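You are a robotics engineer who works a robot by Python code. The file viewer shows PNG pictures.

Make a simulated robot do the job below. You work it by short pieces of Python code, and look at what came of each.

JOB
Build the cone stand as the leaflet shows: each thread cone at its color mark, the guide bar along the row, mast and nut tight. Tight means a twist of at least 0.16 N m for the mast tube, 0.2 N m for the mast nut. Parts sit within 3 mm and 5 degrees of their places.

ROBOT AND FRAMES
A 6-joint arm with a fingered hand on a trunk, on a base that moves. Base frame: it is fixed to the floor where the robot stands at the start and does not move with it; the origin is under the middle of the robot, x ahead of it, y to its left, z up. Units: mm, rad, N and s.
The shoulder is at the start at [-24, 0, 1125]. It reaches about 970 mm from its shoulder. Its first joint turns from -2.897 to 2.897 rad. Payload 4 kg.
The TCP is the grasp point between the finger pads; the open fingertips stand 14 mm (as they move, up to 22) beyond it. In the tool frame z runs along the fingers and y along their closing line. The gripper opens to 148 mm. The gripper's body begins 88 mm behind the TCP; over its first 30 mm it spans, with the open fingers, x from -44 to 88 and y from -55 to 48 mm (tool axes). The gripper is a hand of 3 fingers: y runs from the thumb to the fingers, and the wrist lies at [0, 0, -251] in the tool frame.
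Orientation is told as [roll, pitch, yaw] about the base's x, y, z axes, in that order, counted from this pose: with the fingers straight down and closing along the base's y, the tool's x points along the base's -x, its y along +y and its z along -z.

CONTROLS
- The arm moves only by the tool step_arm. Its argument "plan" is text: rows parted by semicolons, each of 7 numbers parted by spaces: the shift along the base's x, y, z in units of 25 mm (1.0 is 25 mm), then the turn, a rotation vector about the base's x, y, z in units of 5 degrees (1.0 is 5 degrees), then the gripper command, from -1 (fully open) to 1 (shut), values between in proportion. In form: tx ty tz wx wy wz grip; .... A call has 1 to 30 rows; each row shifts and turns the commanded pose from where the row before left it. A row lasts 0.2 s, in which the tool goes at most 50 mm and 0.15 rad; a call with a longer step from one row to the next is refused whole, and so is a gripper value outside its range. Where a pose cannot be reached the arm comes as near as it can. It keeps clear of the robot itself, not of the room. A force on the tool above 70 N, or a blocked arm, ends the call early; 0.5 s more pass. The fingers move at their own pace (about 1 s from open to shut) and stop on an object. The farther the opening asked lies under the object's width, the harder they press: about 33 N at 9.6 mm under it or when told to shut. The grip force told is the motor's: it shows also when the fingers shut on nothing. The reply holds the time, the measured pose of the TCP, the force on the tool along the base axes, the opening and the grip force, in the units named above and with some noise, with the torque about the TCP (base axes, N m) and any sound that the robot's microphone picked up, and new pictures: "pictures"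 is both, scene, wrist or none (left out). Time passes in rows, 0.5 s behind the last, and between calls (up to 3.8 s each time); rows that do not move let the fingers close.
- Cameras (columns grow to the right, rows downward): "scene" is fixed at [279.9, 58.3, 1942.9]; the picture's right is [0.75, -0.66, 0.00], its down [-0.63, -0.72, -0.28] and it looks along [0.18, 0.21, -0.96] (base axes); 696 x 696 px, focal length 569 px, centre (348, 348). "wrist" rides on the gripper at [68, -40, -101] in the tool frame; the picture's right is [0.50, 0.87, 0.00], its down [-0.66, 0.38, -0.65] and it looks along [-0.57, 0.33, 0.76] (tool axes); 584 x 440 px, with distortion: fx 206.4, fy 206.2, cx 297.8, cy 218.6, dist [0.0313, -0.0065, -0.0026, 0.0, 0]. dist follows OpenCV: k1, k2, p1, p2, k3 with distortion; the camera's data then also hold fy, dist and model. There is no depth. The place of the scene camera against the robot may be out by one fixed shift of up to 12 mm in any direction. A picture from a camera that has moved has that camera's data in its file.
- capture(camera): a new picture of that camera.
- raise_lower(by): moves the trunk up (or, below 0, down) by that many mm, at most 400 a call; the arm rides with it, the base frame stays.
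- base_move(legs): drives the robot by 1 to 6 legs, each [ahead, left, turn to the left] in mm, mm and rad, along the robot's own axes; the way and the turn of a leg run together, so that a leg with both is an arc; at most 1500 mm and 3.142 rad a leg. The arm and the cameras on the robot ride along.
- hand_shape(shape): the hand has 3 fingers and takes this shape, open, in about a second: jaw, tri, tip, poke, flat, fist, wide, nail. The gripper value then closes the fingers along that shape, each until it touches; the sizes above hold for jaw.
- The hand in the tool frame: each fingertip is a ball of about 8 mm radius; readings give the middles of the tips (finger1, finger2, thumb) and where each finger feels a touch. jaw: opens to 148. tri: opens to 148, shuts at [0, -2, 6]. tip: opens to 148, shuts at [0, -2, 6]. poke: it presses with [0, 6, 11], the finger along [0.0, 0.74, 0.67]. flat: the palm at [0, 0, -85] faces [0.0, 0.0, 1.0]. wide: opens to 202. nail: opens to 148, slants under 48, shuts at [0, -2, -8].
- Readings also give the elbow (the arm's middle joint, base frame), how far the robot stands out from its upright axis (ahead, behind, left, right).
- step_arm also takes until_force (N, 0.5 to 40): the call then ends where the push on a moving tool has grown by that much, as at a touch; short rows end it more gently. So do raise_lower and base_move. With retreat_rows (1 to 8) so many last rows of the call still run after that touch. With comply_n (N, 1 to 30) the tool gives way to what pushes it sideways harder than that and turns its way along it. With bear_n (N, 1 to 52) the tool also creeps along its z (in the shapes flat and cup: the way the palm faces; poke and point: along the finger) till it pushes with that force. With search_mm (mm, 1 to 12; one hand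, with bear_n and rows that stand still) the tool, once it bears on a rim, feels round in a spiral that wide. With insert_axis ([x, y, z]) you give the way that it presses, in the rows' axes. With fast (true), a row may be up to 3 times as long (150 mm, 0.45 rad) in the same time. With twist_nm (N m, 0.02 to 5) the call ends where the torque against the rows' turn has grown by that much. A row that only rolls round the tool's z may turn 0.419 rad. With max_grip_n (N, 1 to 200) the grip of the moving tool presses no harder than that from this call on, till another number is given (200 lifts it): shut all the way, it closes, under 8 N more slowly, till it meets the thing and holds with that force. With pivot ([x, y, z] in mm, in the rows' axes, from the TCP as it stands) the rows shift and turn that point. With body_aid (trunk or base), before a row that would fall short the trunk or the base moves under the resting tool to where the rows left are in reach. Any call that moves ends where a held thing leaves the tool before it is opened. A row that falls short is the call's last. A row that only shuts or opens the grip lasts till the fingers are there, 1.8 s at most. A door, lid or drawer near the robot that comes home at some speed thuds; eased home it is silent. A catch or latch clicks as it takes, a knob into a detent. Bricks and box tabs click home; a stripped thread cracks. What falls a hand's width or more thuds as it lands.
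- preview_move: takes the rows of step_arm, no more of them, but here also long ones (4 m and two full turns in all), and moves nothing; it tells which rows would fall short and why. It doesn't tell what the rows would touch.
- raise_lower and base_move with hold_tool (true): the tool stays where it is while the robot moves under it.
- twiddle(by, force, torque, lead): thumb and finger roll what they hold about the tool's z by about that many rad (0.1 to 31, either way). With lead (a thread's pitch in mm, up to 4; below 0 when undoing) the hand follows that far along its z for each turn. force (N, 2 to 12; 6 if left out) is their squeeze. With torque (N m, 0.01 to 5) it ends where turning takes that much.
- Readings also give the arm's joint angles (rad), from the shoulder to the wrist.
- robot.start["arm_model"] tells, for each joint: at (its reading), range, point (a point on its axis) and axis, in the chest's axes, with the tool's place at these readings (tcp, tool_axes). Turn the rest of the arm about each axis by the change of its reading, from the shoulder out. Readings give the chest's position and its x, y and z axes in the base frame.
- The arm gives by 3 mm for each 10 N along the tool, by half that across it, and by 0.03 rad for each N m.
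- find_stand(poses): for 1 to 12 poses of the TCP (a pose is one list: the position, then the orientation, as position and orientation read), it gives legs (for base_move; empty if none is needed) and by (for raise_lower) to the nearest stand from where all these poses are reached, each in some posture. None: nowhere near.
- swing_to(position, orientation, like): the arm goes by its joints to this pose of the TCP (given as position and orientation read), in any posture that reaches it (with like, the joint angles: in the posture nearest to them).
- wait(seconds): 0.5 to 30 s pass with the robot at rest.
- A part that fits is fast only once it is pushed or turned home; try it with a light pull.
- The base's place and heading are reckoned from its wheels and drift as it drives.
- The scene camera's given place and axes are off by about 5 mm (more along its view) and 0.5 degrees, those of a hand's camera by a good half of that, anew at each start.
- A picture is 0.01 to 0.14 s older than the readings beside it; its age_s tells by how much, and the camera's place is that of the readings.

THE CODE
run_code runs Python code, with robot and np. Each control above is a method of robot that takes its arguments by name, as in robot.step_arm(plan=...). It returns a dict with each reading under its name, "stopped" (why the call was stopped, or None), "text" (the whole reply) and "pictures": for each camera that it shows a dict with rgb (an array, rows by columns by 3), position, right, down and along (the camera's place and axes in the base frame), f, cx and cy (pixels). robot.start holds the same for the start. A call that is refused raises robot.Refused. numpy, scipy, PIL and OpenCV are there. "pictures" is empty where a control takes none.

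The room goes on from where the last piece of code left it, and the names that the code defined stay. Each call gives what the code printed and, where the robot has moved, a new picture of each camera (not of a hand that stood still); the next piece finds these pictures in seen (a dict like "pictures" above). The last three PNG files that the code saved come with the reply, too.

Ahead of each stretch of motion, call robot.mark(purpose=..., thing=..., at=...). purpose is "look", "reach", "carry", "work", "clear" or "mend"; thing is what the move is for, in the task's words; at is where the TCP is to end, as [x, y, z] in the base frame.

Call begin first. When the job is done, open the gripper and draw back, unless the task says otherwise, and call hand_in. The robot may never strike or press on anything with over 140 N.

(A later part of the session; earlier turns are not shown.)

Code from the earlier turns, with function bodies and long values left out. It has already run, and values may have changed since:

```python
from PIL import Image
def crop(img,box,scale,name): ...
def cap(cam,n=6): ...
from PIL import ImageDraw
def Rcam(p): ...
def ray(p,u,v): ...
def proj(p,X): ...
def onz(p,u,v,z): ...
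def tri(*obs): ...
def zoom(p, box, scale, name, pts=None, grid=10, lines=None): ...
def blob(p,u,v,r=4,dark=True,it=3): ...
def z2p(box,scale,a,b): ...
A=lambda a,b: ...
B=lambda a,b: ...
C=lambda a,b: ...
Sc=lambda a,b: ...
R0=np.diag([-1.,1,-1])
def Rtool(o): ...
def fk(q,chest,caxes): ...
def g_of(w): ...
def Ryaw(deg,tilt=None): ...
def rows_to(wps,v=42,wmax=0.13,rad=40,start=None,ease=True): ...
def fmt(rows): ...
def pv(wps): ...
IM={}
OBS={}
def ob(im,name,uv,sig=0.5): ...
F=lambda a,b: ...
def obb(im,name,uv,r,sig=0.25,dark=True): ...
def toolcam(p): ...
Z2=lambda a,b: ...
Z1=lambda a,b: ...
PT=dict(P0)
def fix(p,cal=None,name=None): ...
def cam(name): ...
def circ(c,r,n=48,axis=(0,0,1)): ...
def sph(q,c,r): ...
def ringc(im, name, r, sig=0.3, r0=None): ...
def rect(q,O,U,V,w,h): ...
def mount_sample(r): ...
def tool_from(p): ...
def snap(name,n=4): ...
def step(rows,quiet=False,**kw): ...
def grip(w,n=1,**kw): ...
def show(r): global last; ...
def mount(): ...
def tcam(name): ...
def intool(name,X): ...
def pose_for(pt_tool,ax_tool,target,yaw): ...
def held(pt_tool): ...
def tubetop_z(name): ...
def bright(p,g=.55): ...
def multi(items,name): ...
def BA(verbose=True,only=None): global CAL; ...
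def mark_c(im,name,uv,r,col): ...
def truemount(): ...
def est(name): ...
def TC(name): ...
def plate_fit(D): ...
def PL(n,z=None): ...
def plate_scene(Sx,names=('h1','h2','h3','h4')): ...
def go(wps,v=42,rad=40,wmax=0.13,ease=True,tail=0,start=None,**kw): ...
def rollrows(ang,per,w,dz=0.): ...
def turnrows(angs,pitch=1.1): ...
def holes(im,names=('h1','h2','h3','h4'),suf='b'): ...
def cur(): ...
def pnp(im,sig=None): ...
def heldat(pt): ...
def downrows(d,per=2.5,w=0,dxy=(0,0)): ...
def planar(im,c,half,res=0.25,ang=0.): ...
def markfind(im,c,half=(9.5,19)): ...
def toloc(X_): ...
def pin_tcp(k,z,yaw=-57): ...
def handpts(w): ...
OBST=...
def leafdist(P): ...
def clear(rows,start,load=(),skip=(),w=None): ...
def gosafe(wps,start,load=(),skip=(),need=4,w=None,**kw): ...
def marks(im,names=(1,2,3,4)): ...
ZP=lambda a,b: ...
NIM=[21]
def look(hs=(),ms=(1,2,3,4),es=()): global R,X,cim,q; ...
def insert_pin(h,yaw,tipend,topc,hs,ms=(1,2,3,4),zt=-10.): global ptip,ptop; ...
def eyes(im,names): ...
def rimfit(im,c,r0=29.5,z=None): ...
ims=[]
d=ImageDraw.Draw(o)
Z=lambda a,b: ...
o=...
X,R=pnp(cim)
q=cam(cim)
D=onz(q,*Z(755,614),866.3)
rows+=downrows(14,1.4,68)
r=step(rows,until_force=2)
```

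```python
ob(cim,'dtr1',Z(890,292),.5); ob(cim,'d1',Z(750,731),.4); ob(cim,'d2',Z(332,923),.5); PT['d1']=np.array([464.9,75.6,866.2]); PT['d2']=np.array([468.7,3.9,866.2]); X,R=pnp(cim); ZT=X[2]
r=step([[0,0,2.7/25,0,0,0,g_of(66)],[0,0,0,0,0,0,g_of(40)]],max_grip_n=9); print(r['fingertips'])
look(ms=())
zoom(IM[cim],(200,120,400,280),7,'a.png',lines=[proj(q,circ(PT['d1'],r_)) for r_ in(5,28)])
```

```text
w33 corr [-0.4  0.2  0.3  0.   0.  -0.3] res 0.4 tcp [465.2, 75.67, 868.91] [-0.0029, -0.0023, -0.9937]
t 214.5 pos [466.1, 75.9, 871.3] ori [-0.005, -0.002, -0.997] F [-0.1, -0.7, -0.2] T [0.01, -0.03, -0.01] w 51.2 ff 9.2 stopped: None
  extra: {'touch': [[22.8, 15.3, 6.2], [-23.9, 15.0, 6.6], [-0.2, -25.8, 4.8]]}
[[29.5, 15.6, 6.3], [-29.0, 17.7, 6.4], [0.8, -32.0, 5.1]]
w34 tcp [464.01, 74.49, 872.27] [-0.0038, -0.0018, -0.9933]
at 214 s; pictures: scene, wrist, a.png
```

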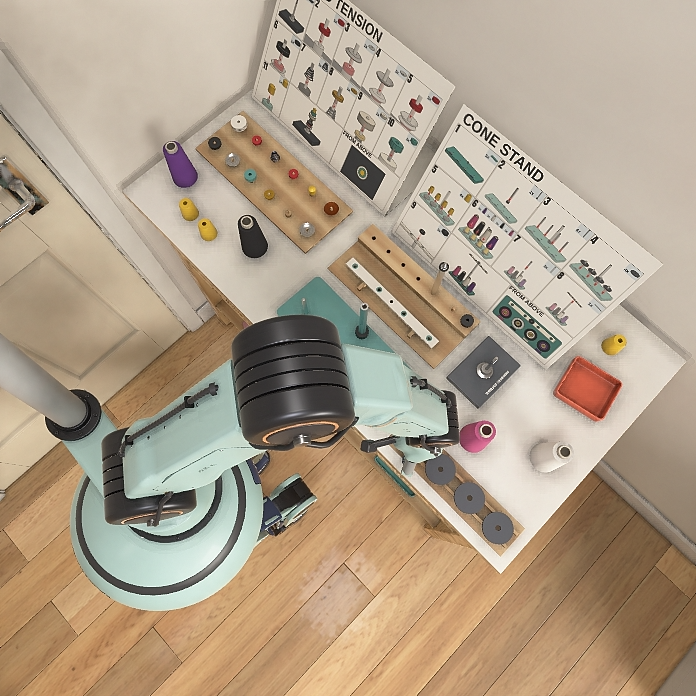

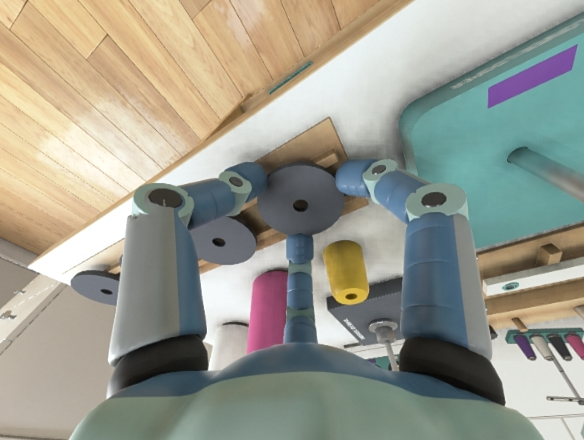

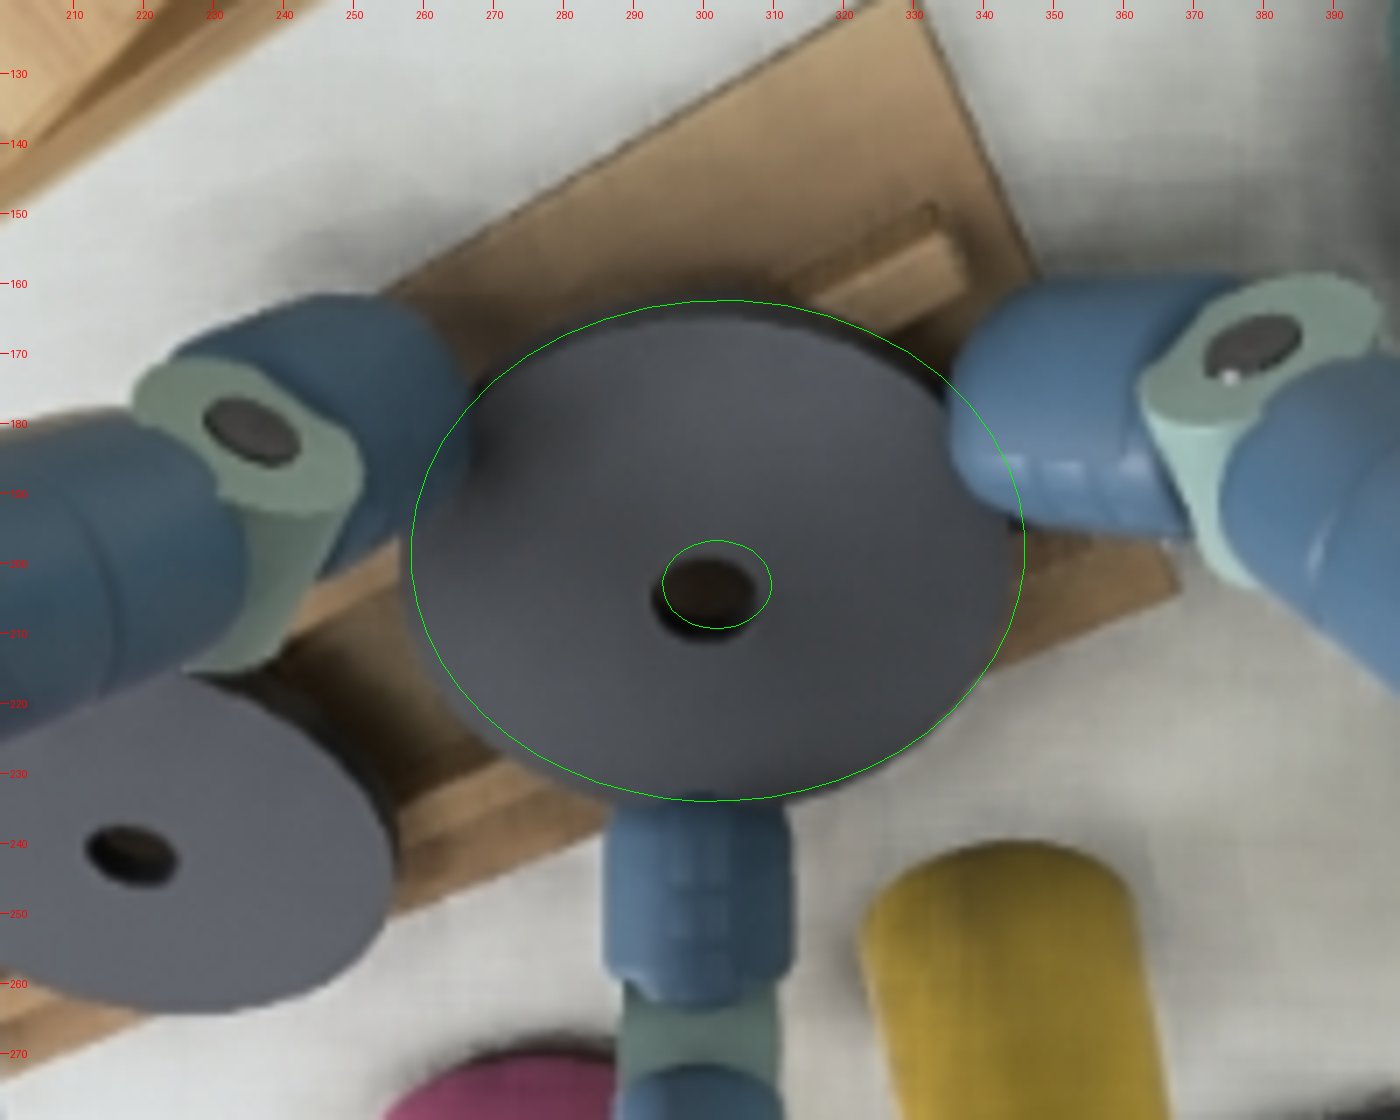

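```python
t=TC(cim); dpt=onz(t,*z2p((200,120),7,703,600),5.4); print(dpt)
DISCLOAD=np.array([[22*np.cos(a),22*np.sin(a),6,6] for a in np.linspace(0,2*np.pi,16,endpoint=False)])
YD=-28.5; PINTOP=944.3
robot.mark(purpose='carry',thing='disc',at=[485,188,887])
def over(h,pt,yaw,z): return np.r_[PL(h)[:2]-(Ryaw(yaw).as_matrix()@R0@np.array(pt))[:2],z]
X0=np.array([465.2,75.7,871.6])
r=gosafe([((X0[0],X0[1],975),-50,40),(over('h4',dpt,YD,975),YD,40),(over('h4',dpt,YD,958),YD,40)],(X0,R),load=DISCLOAD,w=54,v=34,rad=[45,14])
look()
zoom(IM[cim],(200,100,400,280),7,'a.png',lines=[proj(t,circ(dpt,r_)) for r_ in(5,28)]+[proj(q,circ(PL('h4',PINTOP),2.5)),proj(q,circ(PL('h4'),4))])
zoom(IM[cim],(0,0,584,440),2.5,'b.png',grid=20,lines=[proj(q,circ(PL(h,PINTOP),2.5)) for h in('h3','h2')]+[proj(q,circ(PL(h),4)) for h in('h3','h2')])
print(heldat(dpt)-PL('h4',PINTOP),last['fingertips'])
```

```text
[-1.2  0.8  5.4]
clearance {'pink': (21, 0), 'pin4': (12, 8), 'y3': (11, 0)}
t 216.7 pos [483.0, 188.4, 957.3] ori [0.003, 0.001, -0.501] F [0.8, 0.4, 0.4] T [-0.01, 0.0, 0.01] w 51.2 ff 8.6 stopped: None
  extra: {'touch': [[22.2, 14.6, 5.4], [-24.3, 14.6, 4.5], [0.5, -25.8, 5.8]]}
w35 tcp [482.34, 188.67, 957.15] [0.006, 0.0012, -0.4998]
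  m2 [-0.32, 1.3]  m3 [-0.4, 0.89]  m4 [-0.3, 1.01]
w35 corr [ 0.4 -0.8 -0.3 -0.5 -0.1 -0.3] res 0.5 tcp [482.72, 187.79, 956.88] [0.0056, 0.0009, -0.5001]
[-0.6 -0.1  7.2] [[27.6, 15.4, 5.1], [-29.5, 16.4, 5.3], [0.8, -32.0, 5.1]]
at 217 s; pictures: scene, wrist, a.png, b.png
```

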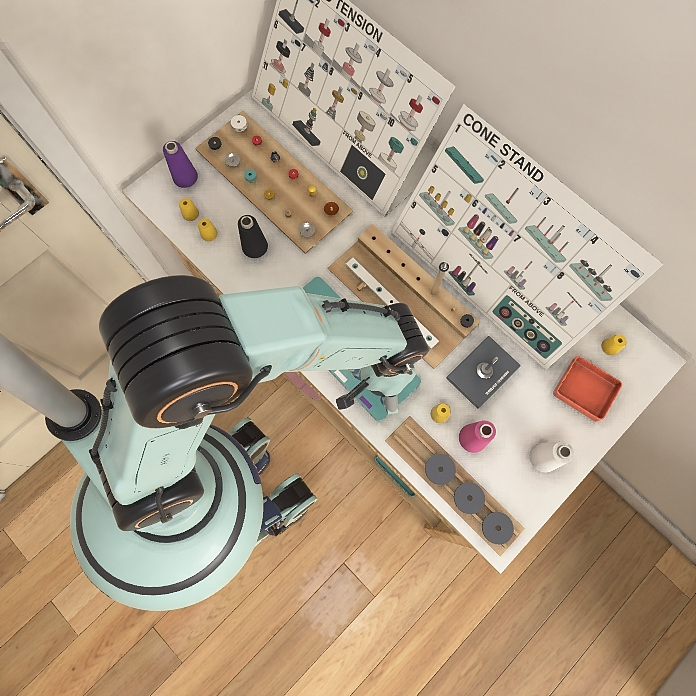

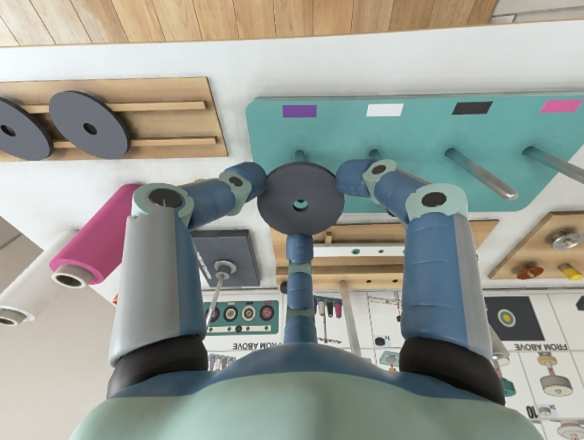

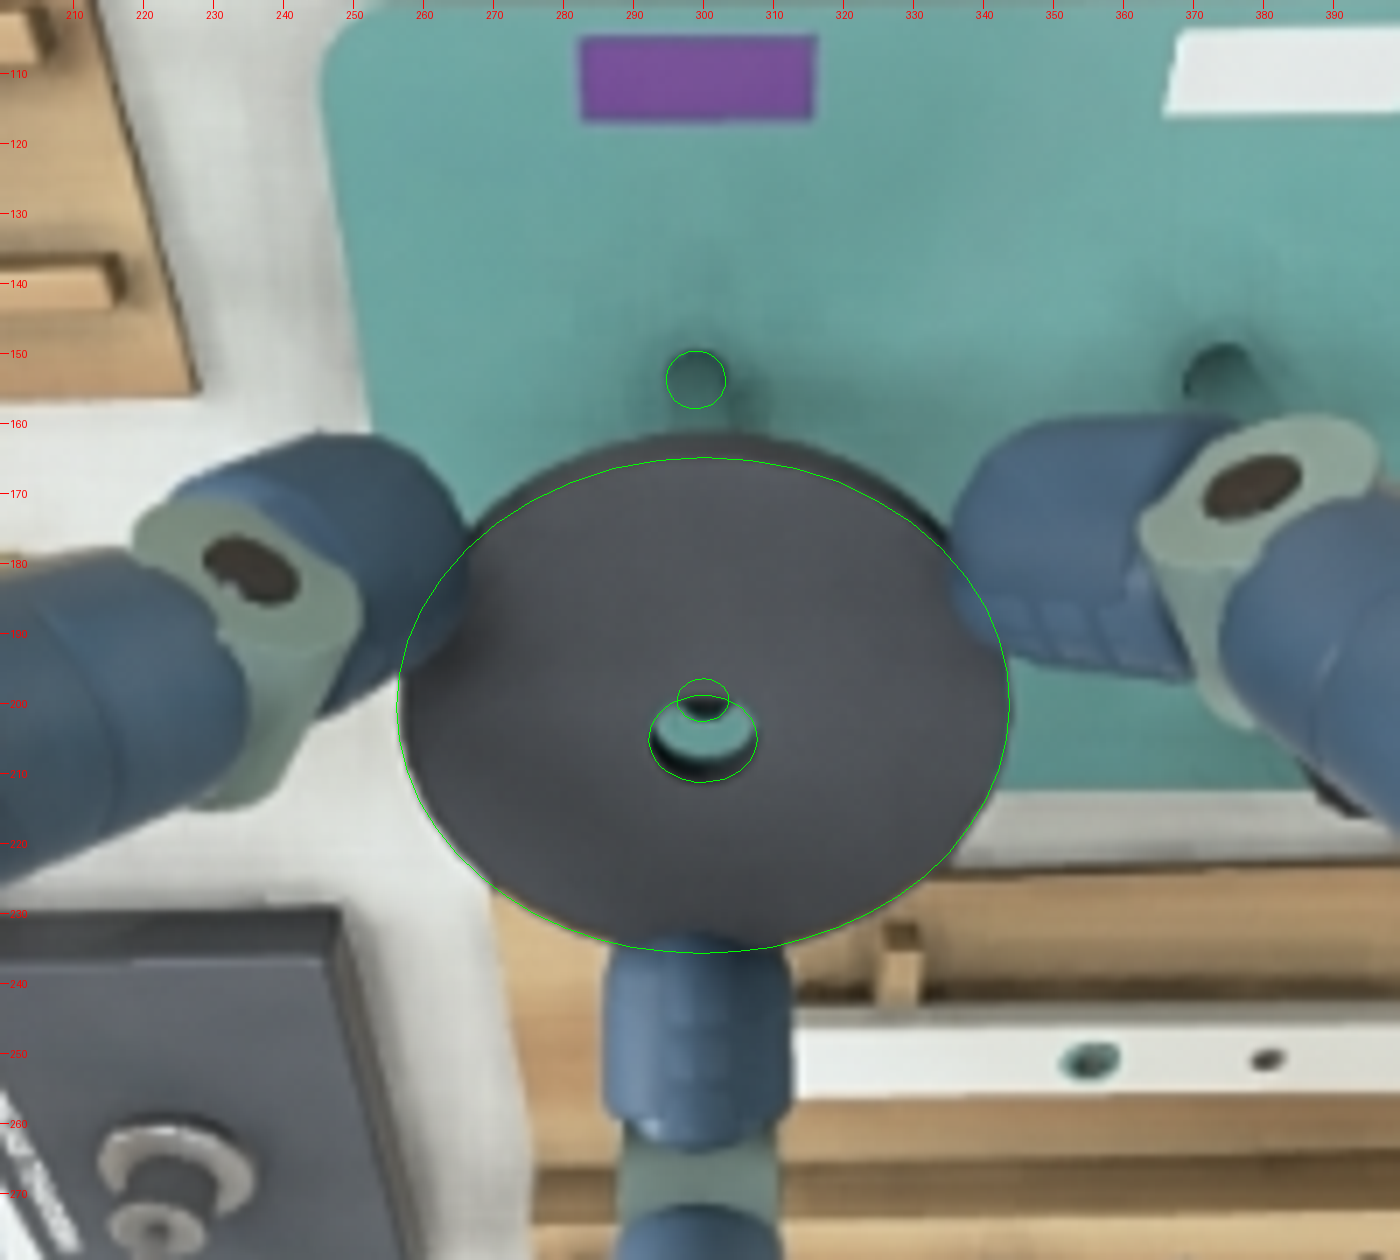

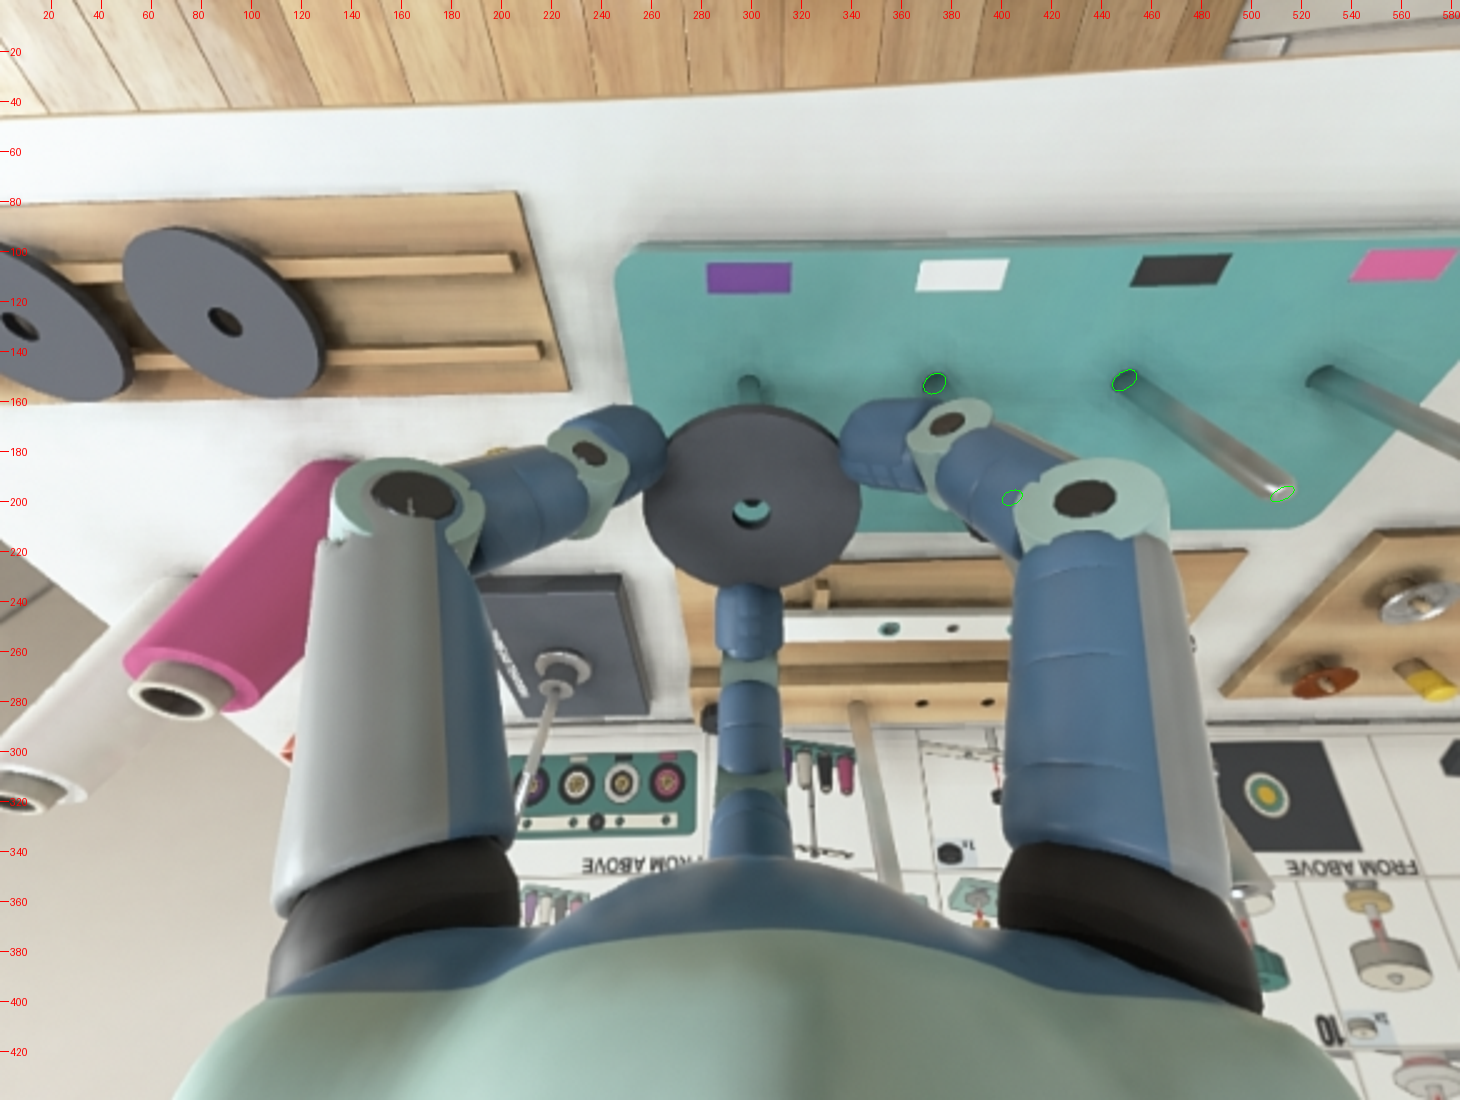

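```python
def slide_disc(h):
    e=heldat(dpt)-PL(h,PINTOP); d=X[2]-887.2
    rows=downrows(d,4.5,40,dxy=-e[:2]); clear(rows,(X,R),skip=('pin'+h[1],),w=54)
    r=step(rows,until_force=3); print(r['fingertips'])
    look(); print('disc',heldat(dpt)-PL(h))
    return r
r=slide_disc('h4')
zoom(IM[cim],(200,100,400,300),6,'a.png',lines=[proj(t,circ(dpt,r_)) for r_ in(5,28)]+[proj(q,circ(PL('h4',PINTOP),2.5))])
```

```text
clearance {'pin3': (20, 15)}
t 220.2 pos [485.0, 189.0, 887.5] ori [0.005, 0.001, -0.502] F [-0.1, -0.1, 0.3] T [0.02, 0.02, 0.0] w 51.1 ff 9.1 stopped: None
  extra: {'touch': [[23.0, 14.5, 4.4], [-24.7, 14.5, 5.2], [0.0, -25.9, 5.0]]}
[[28.8, 15.3, 4.6], [-29.1, 16.6, 4.9], [0.8, -32.0, 5.1]]
w36 tcp [483.1, 188.5, 888.01] [0.0064, 0.0021, -0.5031]
  m3 [-0.97, 0.68]  m4 [-1.15, 0.53]
w36 corr [ 1.1 -0.5 -0.1 -0.3 -0.2  0.3] res 0.5 tcp [484.2, 187.97, 887.91] [0.0063, 0.0017, -0.5029]
disc [ 0.8  0.1 12.2]
at 220 s; pictures: scene, wrist, a.png
```

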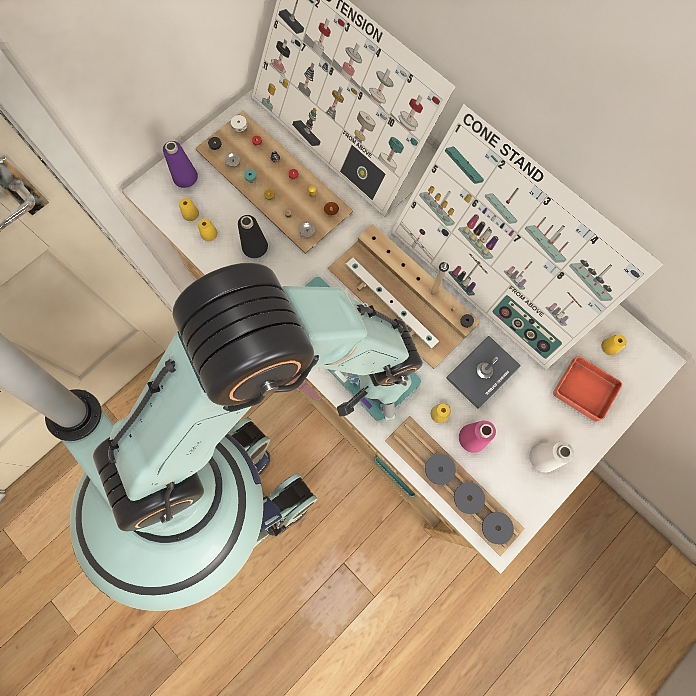

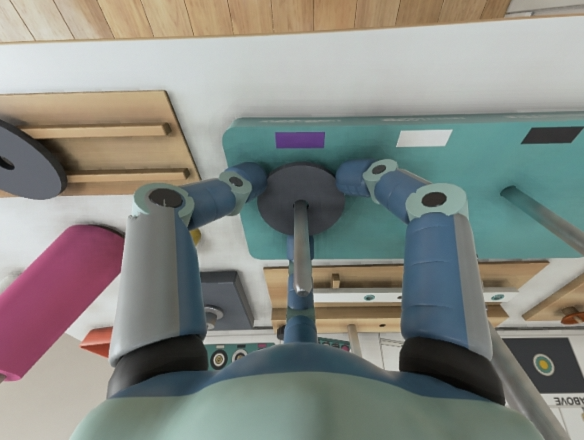

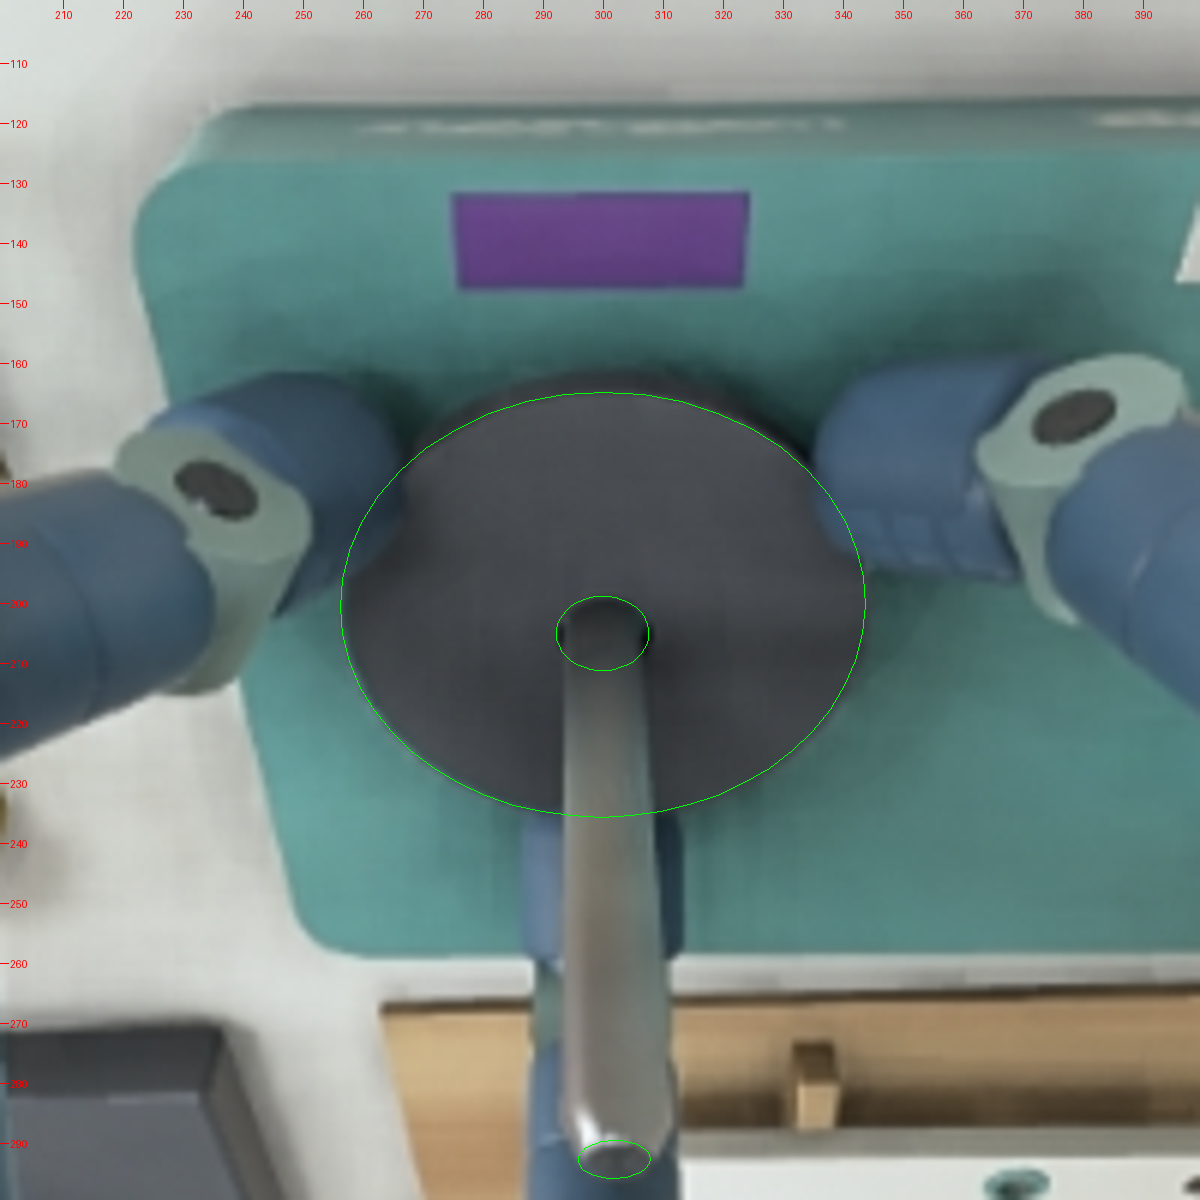

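```python
robot.mark(purpose='clear',thing='disc',at=[484,188,975])
r=grip(64)
ob('w35','pink',F(173,702),.6); ob('w17','pink',F(188,851),.7); ob('w17','white',F(210,913),.7)
for n in('pink','white'):
    o=[(cam(k[0]),*v[0]) for k,v in OBS.items() if k[1]==n]; print(n,tri(*o),PT[n]); PT[n]=tri(*o)[0]
def conelines(qq,c,prof): return [proj(qq,circ([c[0],c[1],z],r_)) for z,r_ in prof]
CONE=[(850.5,25),(953,18.5),(953,12.5),(962,11.5)]
multi([(IM['w35'],(30,160,170,310),6,conelines(cam('w35'),PT['pink'],CONE)),(IM['w9'],(440,180,584,290),6,conelines(cam('w9'),PT['pink'],CONE))],'a.png')
HOLD=[(850.5,17),(893,14),(893,4.5)]
multi([(IM['w32'],(305,205,375,290),9,conelines(cam('w32'),PT['y3'],HOLD)),(IM['w17'],(110,240,170,295),12,conelines(cam('w17'),PT['y3'],HOLD))],'b.png')
```

```text
t 221.2 pos [484.8, 189.0, 887.7] ori [0.005, 0.002, -0.502] F [0.7, -0.1, -0.6] T [-0.02, 0.0, -0.03] w 64.6 ff 0.1 stopped: None
  extra: {'mean force': [0.03, -0.08, -0.14]}
pink (array([556.3,   3.6, 961.6]), [0.2, 0.4, 0.6, 0.8, 0.7]) [556.4   3.7 962.3]
white (array([ 631.1, -109.6,  961.2]), [0.3, 0.7, 0.4]) [ 630.5 -109.2  962.3]
at 221 s; pictures: scene, wrist, a.png, b.png
```

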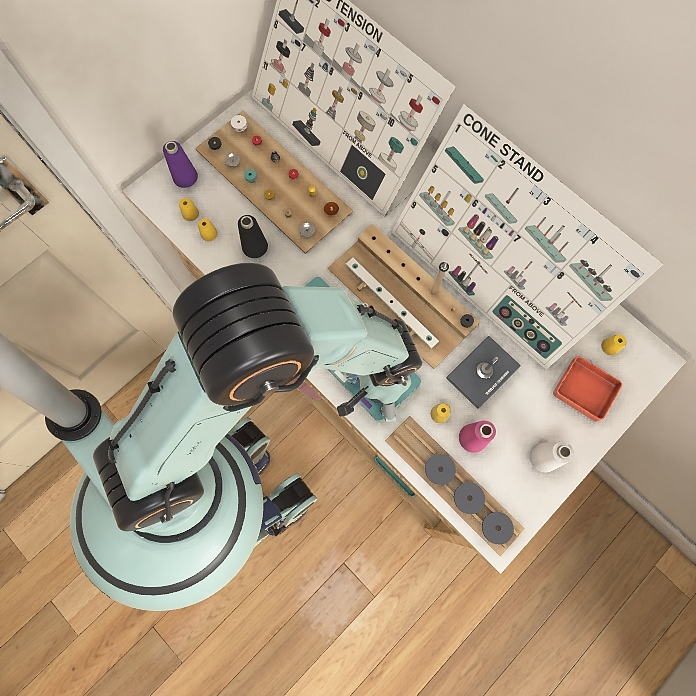

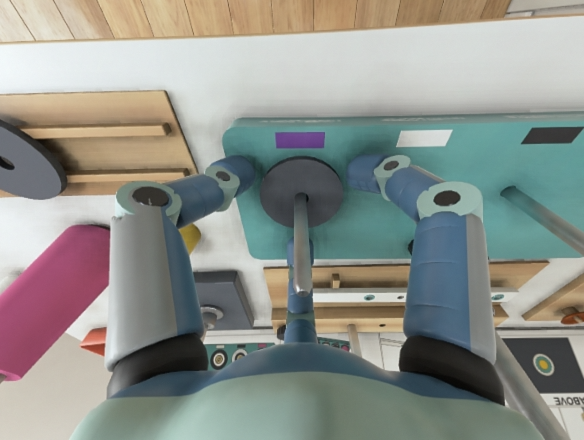

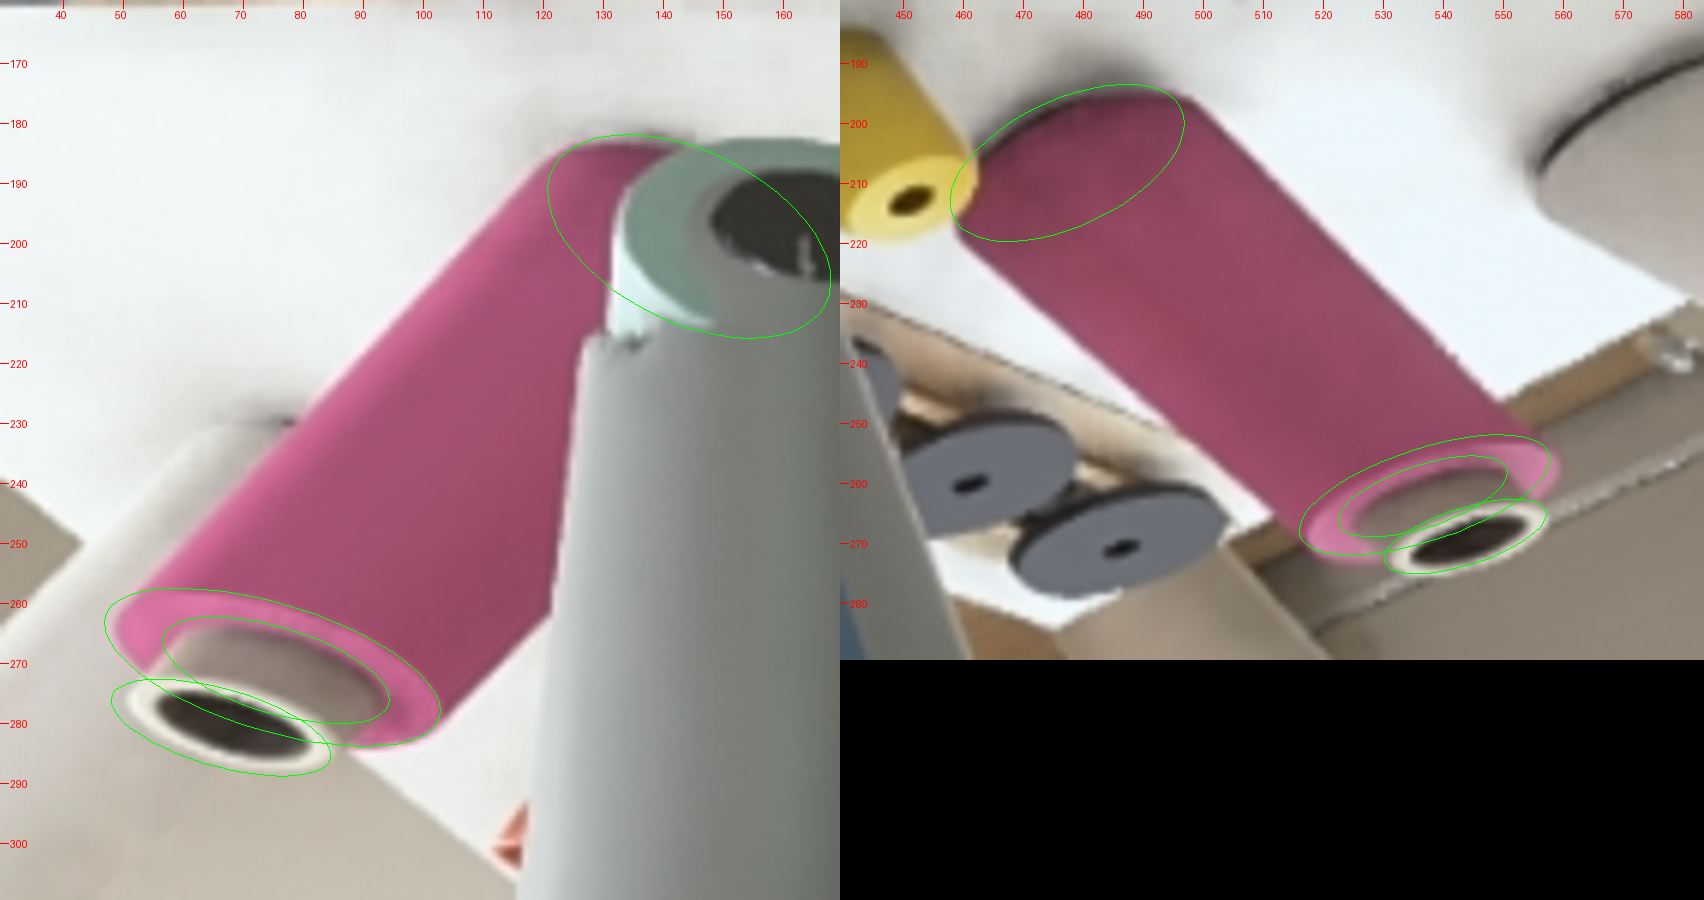

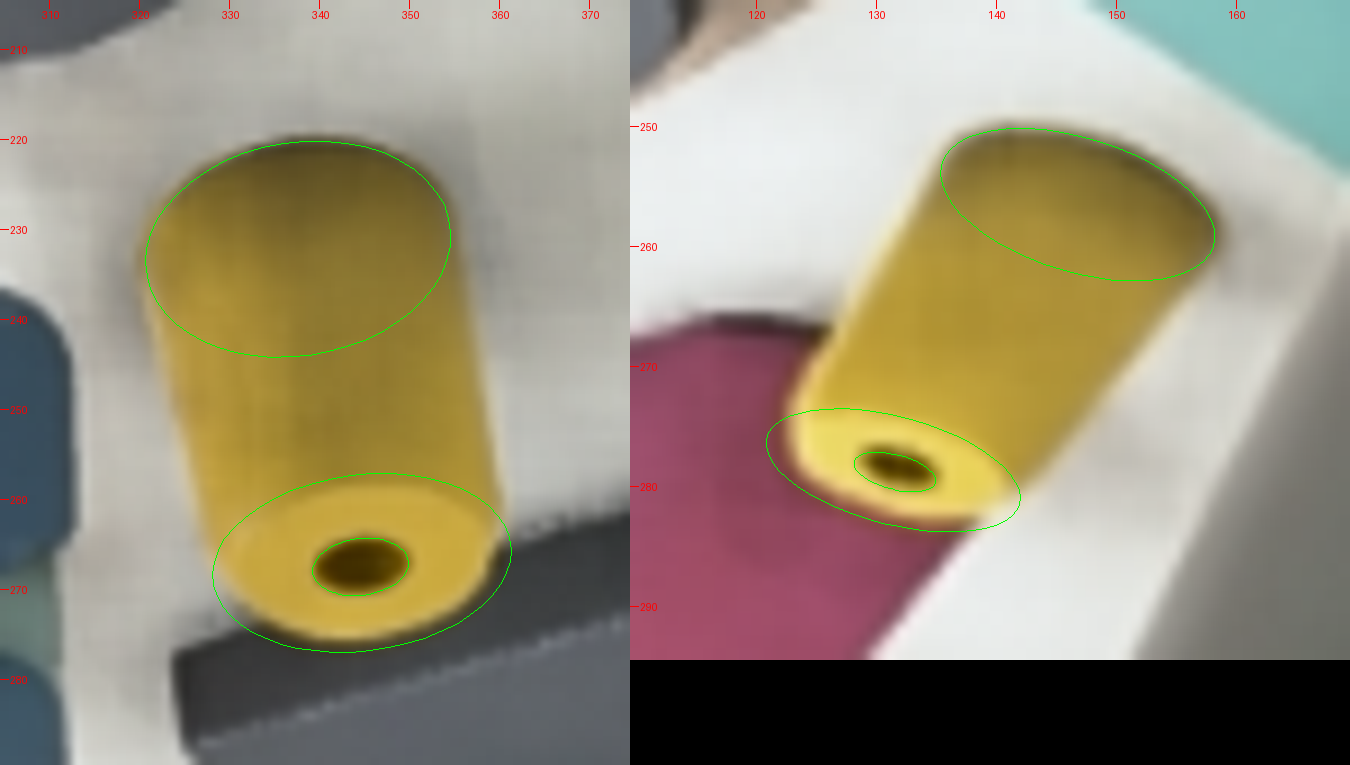

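```python
OBST['pink']=(556.3,3.6,22,962); OBST['white']=(631,-109.6,22,962)
def disc_fit(im,c,z,frame='world'):
    """centre of a disc's top face from its hole (dark ellipse), rectified on its plane"""
    c=np.array([c[0],c[1],z],float)
    for _ in range(3):
        img,Xg,ok=planar(im,c,(9,9),.2); g=img.mean(2); rr=np.hypot(Xg[...,0]-c[0],Xg[...,1]-c[1])
        bg=np.median(g[(rr>7)&(rr<9)]); lo=np.percentile(g[rr<3.5],75); m=(g<(bg+lo)/2)&(rr<7.5)
        c=np.r_[Xg[m][:,:2].mean(0),z]
    return c,round(float(np.sqrt(m.sum()*.04/np.pi)),2)
def goto_disc(n,skip):
    robot.mark(purpose='reach',thing='disc',at=[float(v) for v in np.round([*PT[n][:2],871])])
    gosafe([((X[0],X[1],985),YD,66),((*PT[n][:2],985),3,68),((*PT[n][:2],898),3,68)],(X,R),skip=skip,rad=[25,45])
    look(ms=(4,)); c,rr=disc_fit(cim,PT[n],866.2); print(n,c,rr,PT[n])
    zoom(IM[cim],(150,60,450,280),5,'a.png',lines=[proj(q,circ(c,r_)) for r_ in(5,28)]); return c
D=goto_disc('d4',('pin4',))
```

```text
clearance {'pink': (17, 7), 'pin3': (19, 0)}
t 224.4 pos [476.3, -138.1, 896.9] ori [-0.004, 0.002, 0.055] F [0.2, -0.5, -0.6] T [0.04, 0.01, -0.01] w 67.8 ff 0.0 stopped: None
w37 tcp [474.46, -138.75, 898.25] [-0.0032, 0.0019, 0.0548]

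d4 [ 475.5 -138.6  866.2] 5.06 [ 475.  -138.7  866.5]
at 224 s; pictures: scene, wrist, a.png
```

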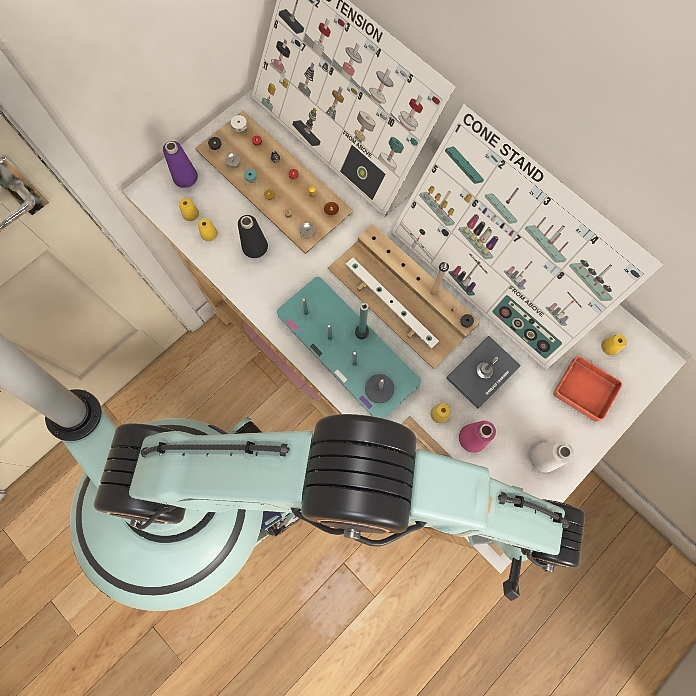

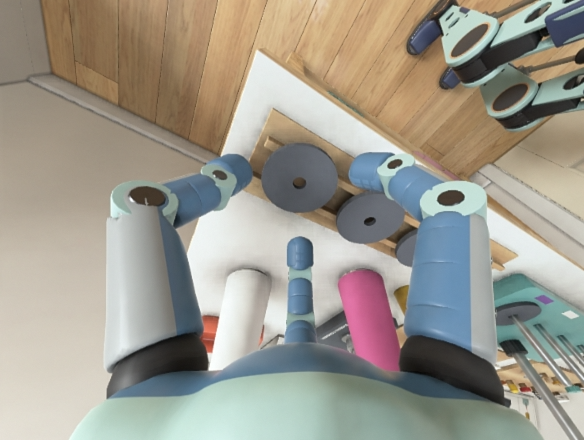

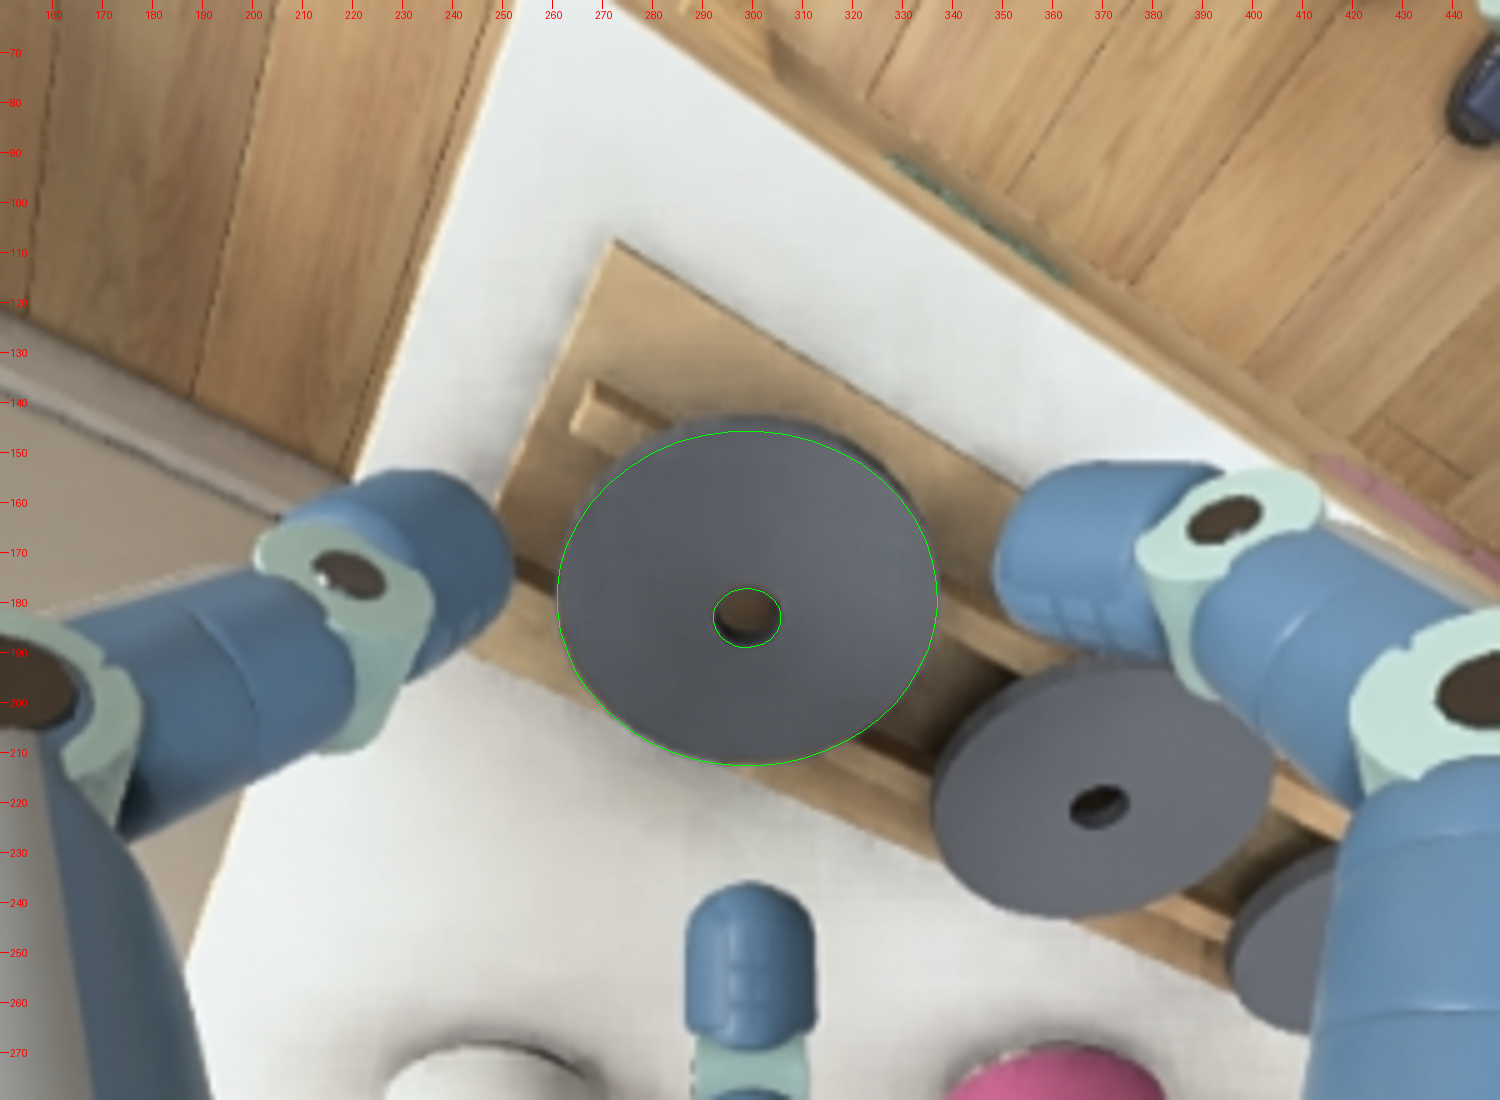

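```python
def take_disc(D,h,via=None):
    global dpt,t
    z0=(X[2]+898)/2; X0=np.array([D[0],D[1],871.4])
    gosafe([(X0,3,66)],(np.r_[X[:2],z0],R),v=14)
    r=grip(40,max_grip_n=9); print(r['fingertips'])
    if not(r.get('touch') and all(a is not None for a in r['touch']) and 48<r['grip_width']<57): raise RuntimeError('grasp')
    NIM[0]+=1; nm='w%d'%NIM[0]; snap(nm); t=TC(nm); b=blob(IM[nm],299.7,205,r=10.5,it=4); dpt=onz(t,*b,5.3); print('hole',b,dpt)
    robot.mark(purpose='carry',thing='disc',at=[float(v) for v in np.round(PL(h,887))])
    wps=[((X0[0],X0[1],985),3,40)]+(via or [])+[(over(h,dpt,YD,975),YD,40),(over(h,dpt,YD,958),YD,40)]
    gosafe(wps,(X0,Ryaw(3)),load=DISCLOAD,w=54,v=36,rad=[45]+[40]*len(via or [])+[14])
    look(); print(heldat(dpt)-PL(h,PINTOP),last['fingertips'])
    zoom(IM[cim],(200,100,400,280),6,'a.png',lines=[proj(t,circ(dpt,r_)) for r_ in(5,28)]+[proj(q,circ(PL(h,PINTOP),2.5)),proj(q,circ(PL(h),4))])
take_disc(D,'h3',via=[((455,150,985),YD,40),((450,235,980),YD,40)])
```

```text
clearance {}
t 225.7 pos [476.3, -136.6, 869.6] ori [-0.006, 0.002, 0.055] F [-0.4, -0.5, 0.0] T [0.01, 0.01, 0.01] w 67.3 ff 0.0 stopped: None
t 226.7 pos [476.3, -136.7, 869.7] ori [-0.006, 0.002, 0.055] F [0.4, 0.5, -0.9] T [0.0, 0.01, 0.03] w 52.8 ff 9.1 stopped: None
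  extra: {'mean force': [0.04, 0.19, 0.27], 'touch': [[24.5, 13.4, 5.0], [-23.3, 12.9, 5.2], [1.2, -27.6, 4.9]]}
[[27.3, 16.9, 4.6], [-27.9, 16.2, 4.9], [0.4, -34.5, 4.4]]
w38 tcp [474.59, -137.78, 870.07] [-0.0049, 0.0021, 0.0539]
hole [300.  205.2] [-1.1  0.8  5.3]
clearance {'mast': (15, 16), 'pin4': (25, 13), 'pin3': (12, 16)}
t 230.6 pos [483.4, 259.0, 958.5] ori [0.0, 0.002, -0.493] F [-0.4, 0.0, 1.3] T [-0.03, -0.01, -0.01] w 52.3 ff 8.9 stopped: None
  extra: {'touch': [[23.8, 12.5, 4.8], [-24.2, 12.4, 5.3], [0.0, -28.1, 4.5]]}
w39 tcp [482.3, 257.89, 957.54] [-0.0007, -0.0009, -0.4922]
  m1 [0.28, -0.77]  m2 [0.21, -0.59]  m3 [0.31, -0.49]  m4 [0.48, 0.01]
w39 corr [-0.5  0.3  0.6  0.1  0.1 -0.6] res 0.7 tcp [481.83, 258.17, 958.14] [-0.0006, -0.0007, -0.4928]
[0.1 0.3 8.5] [[28.3, 16.4, 5.0], [-27.9, 16.2, 4.9], [0.4, -34.5, 4.4]]
at 231 s; pictures: scene, wrist, a.png
```

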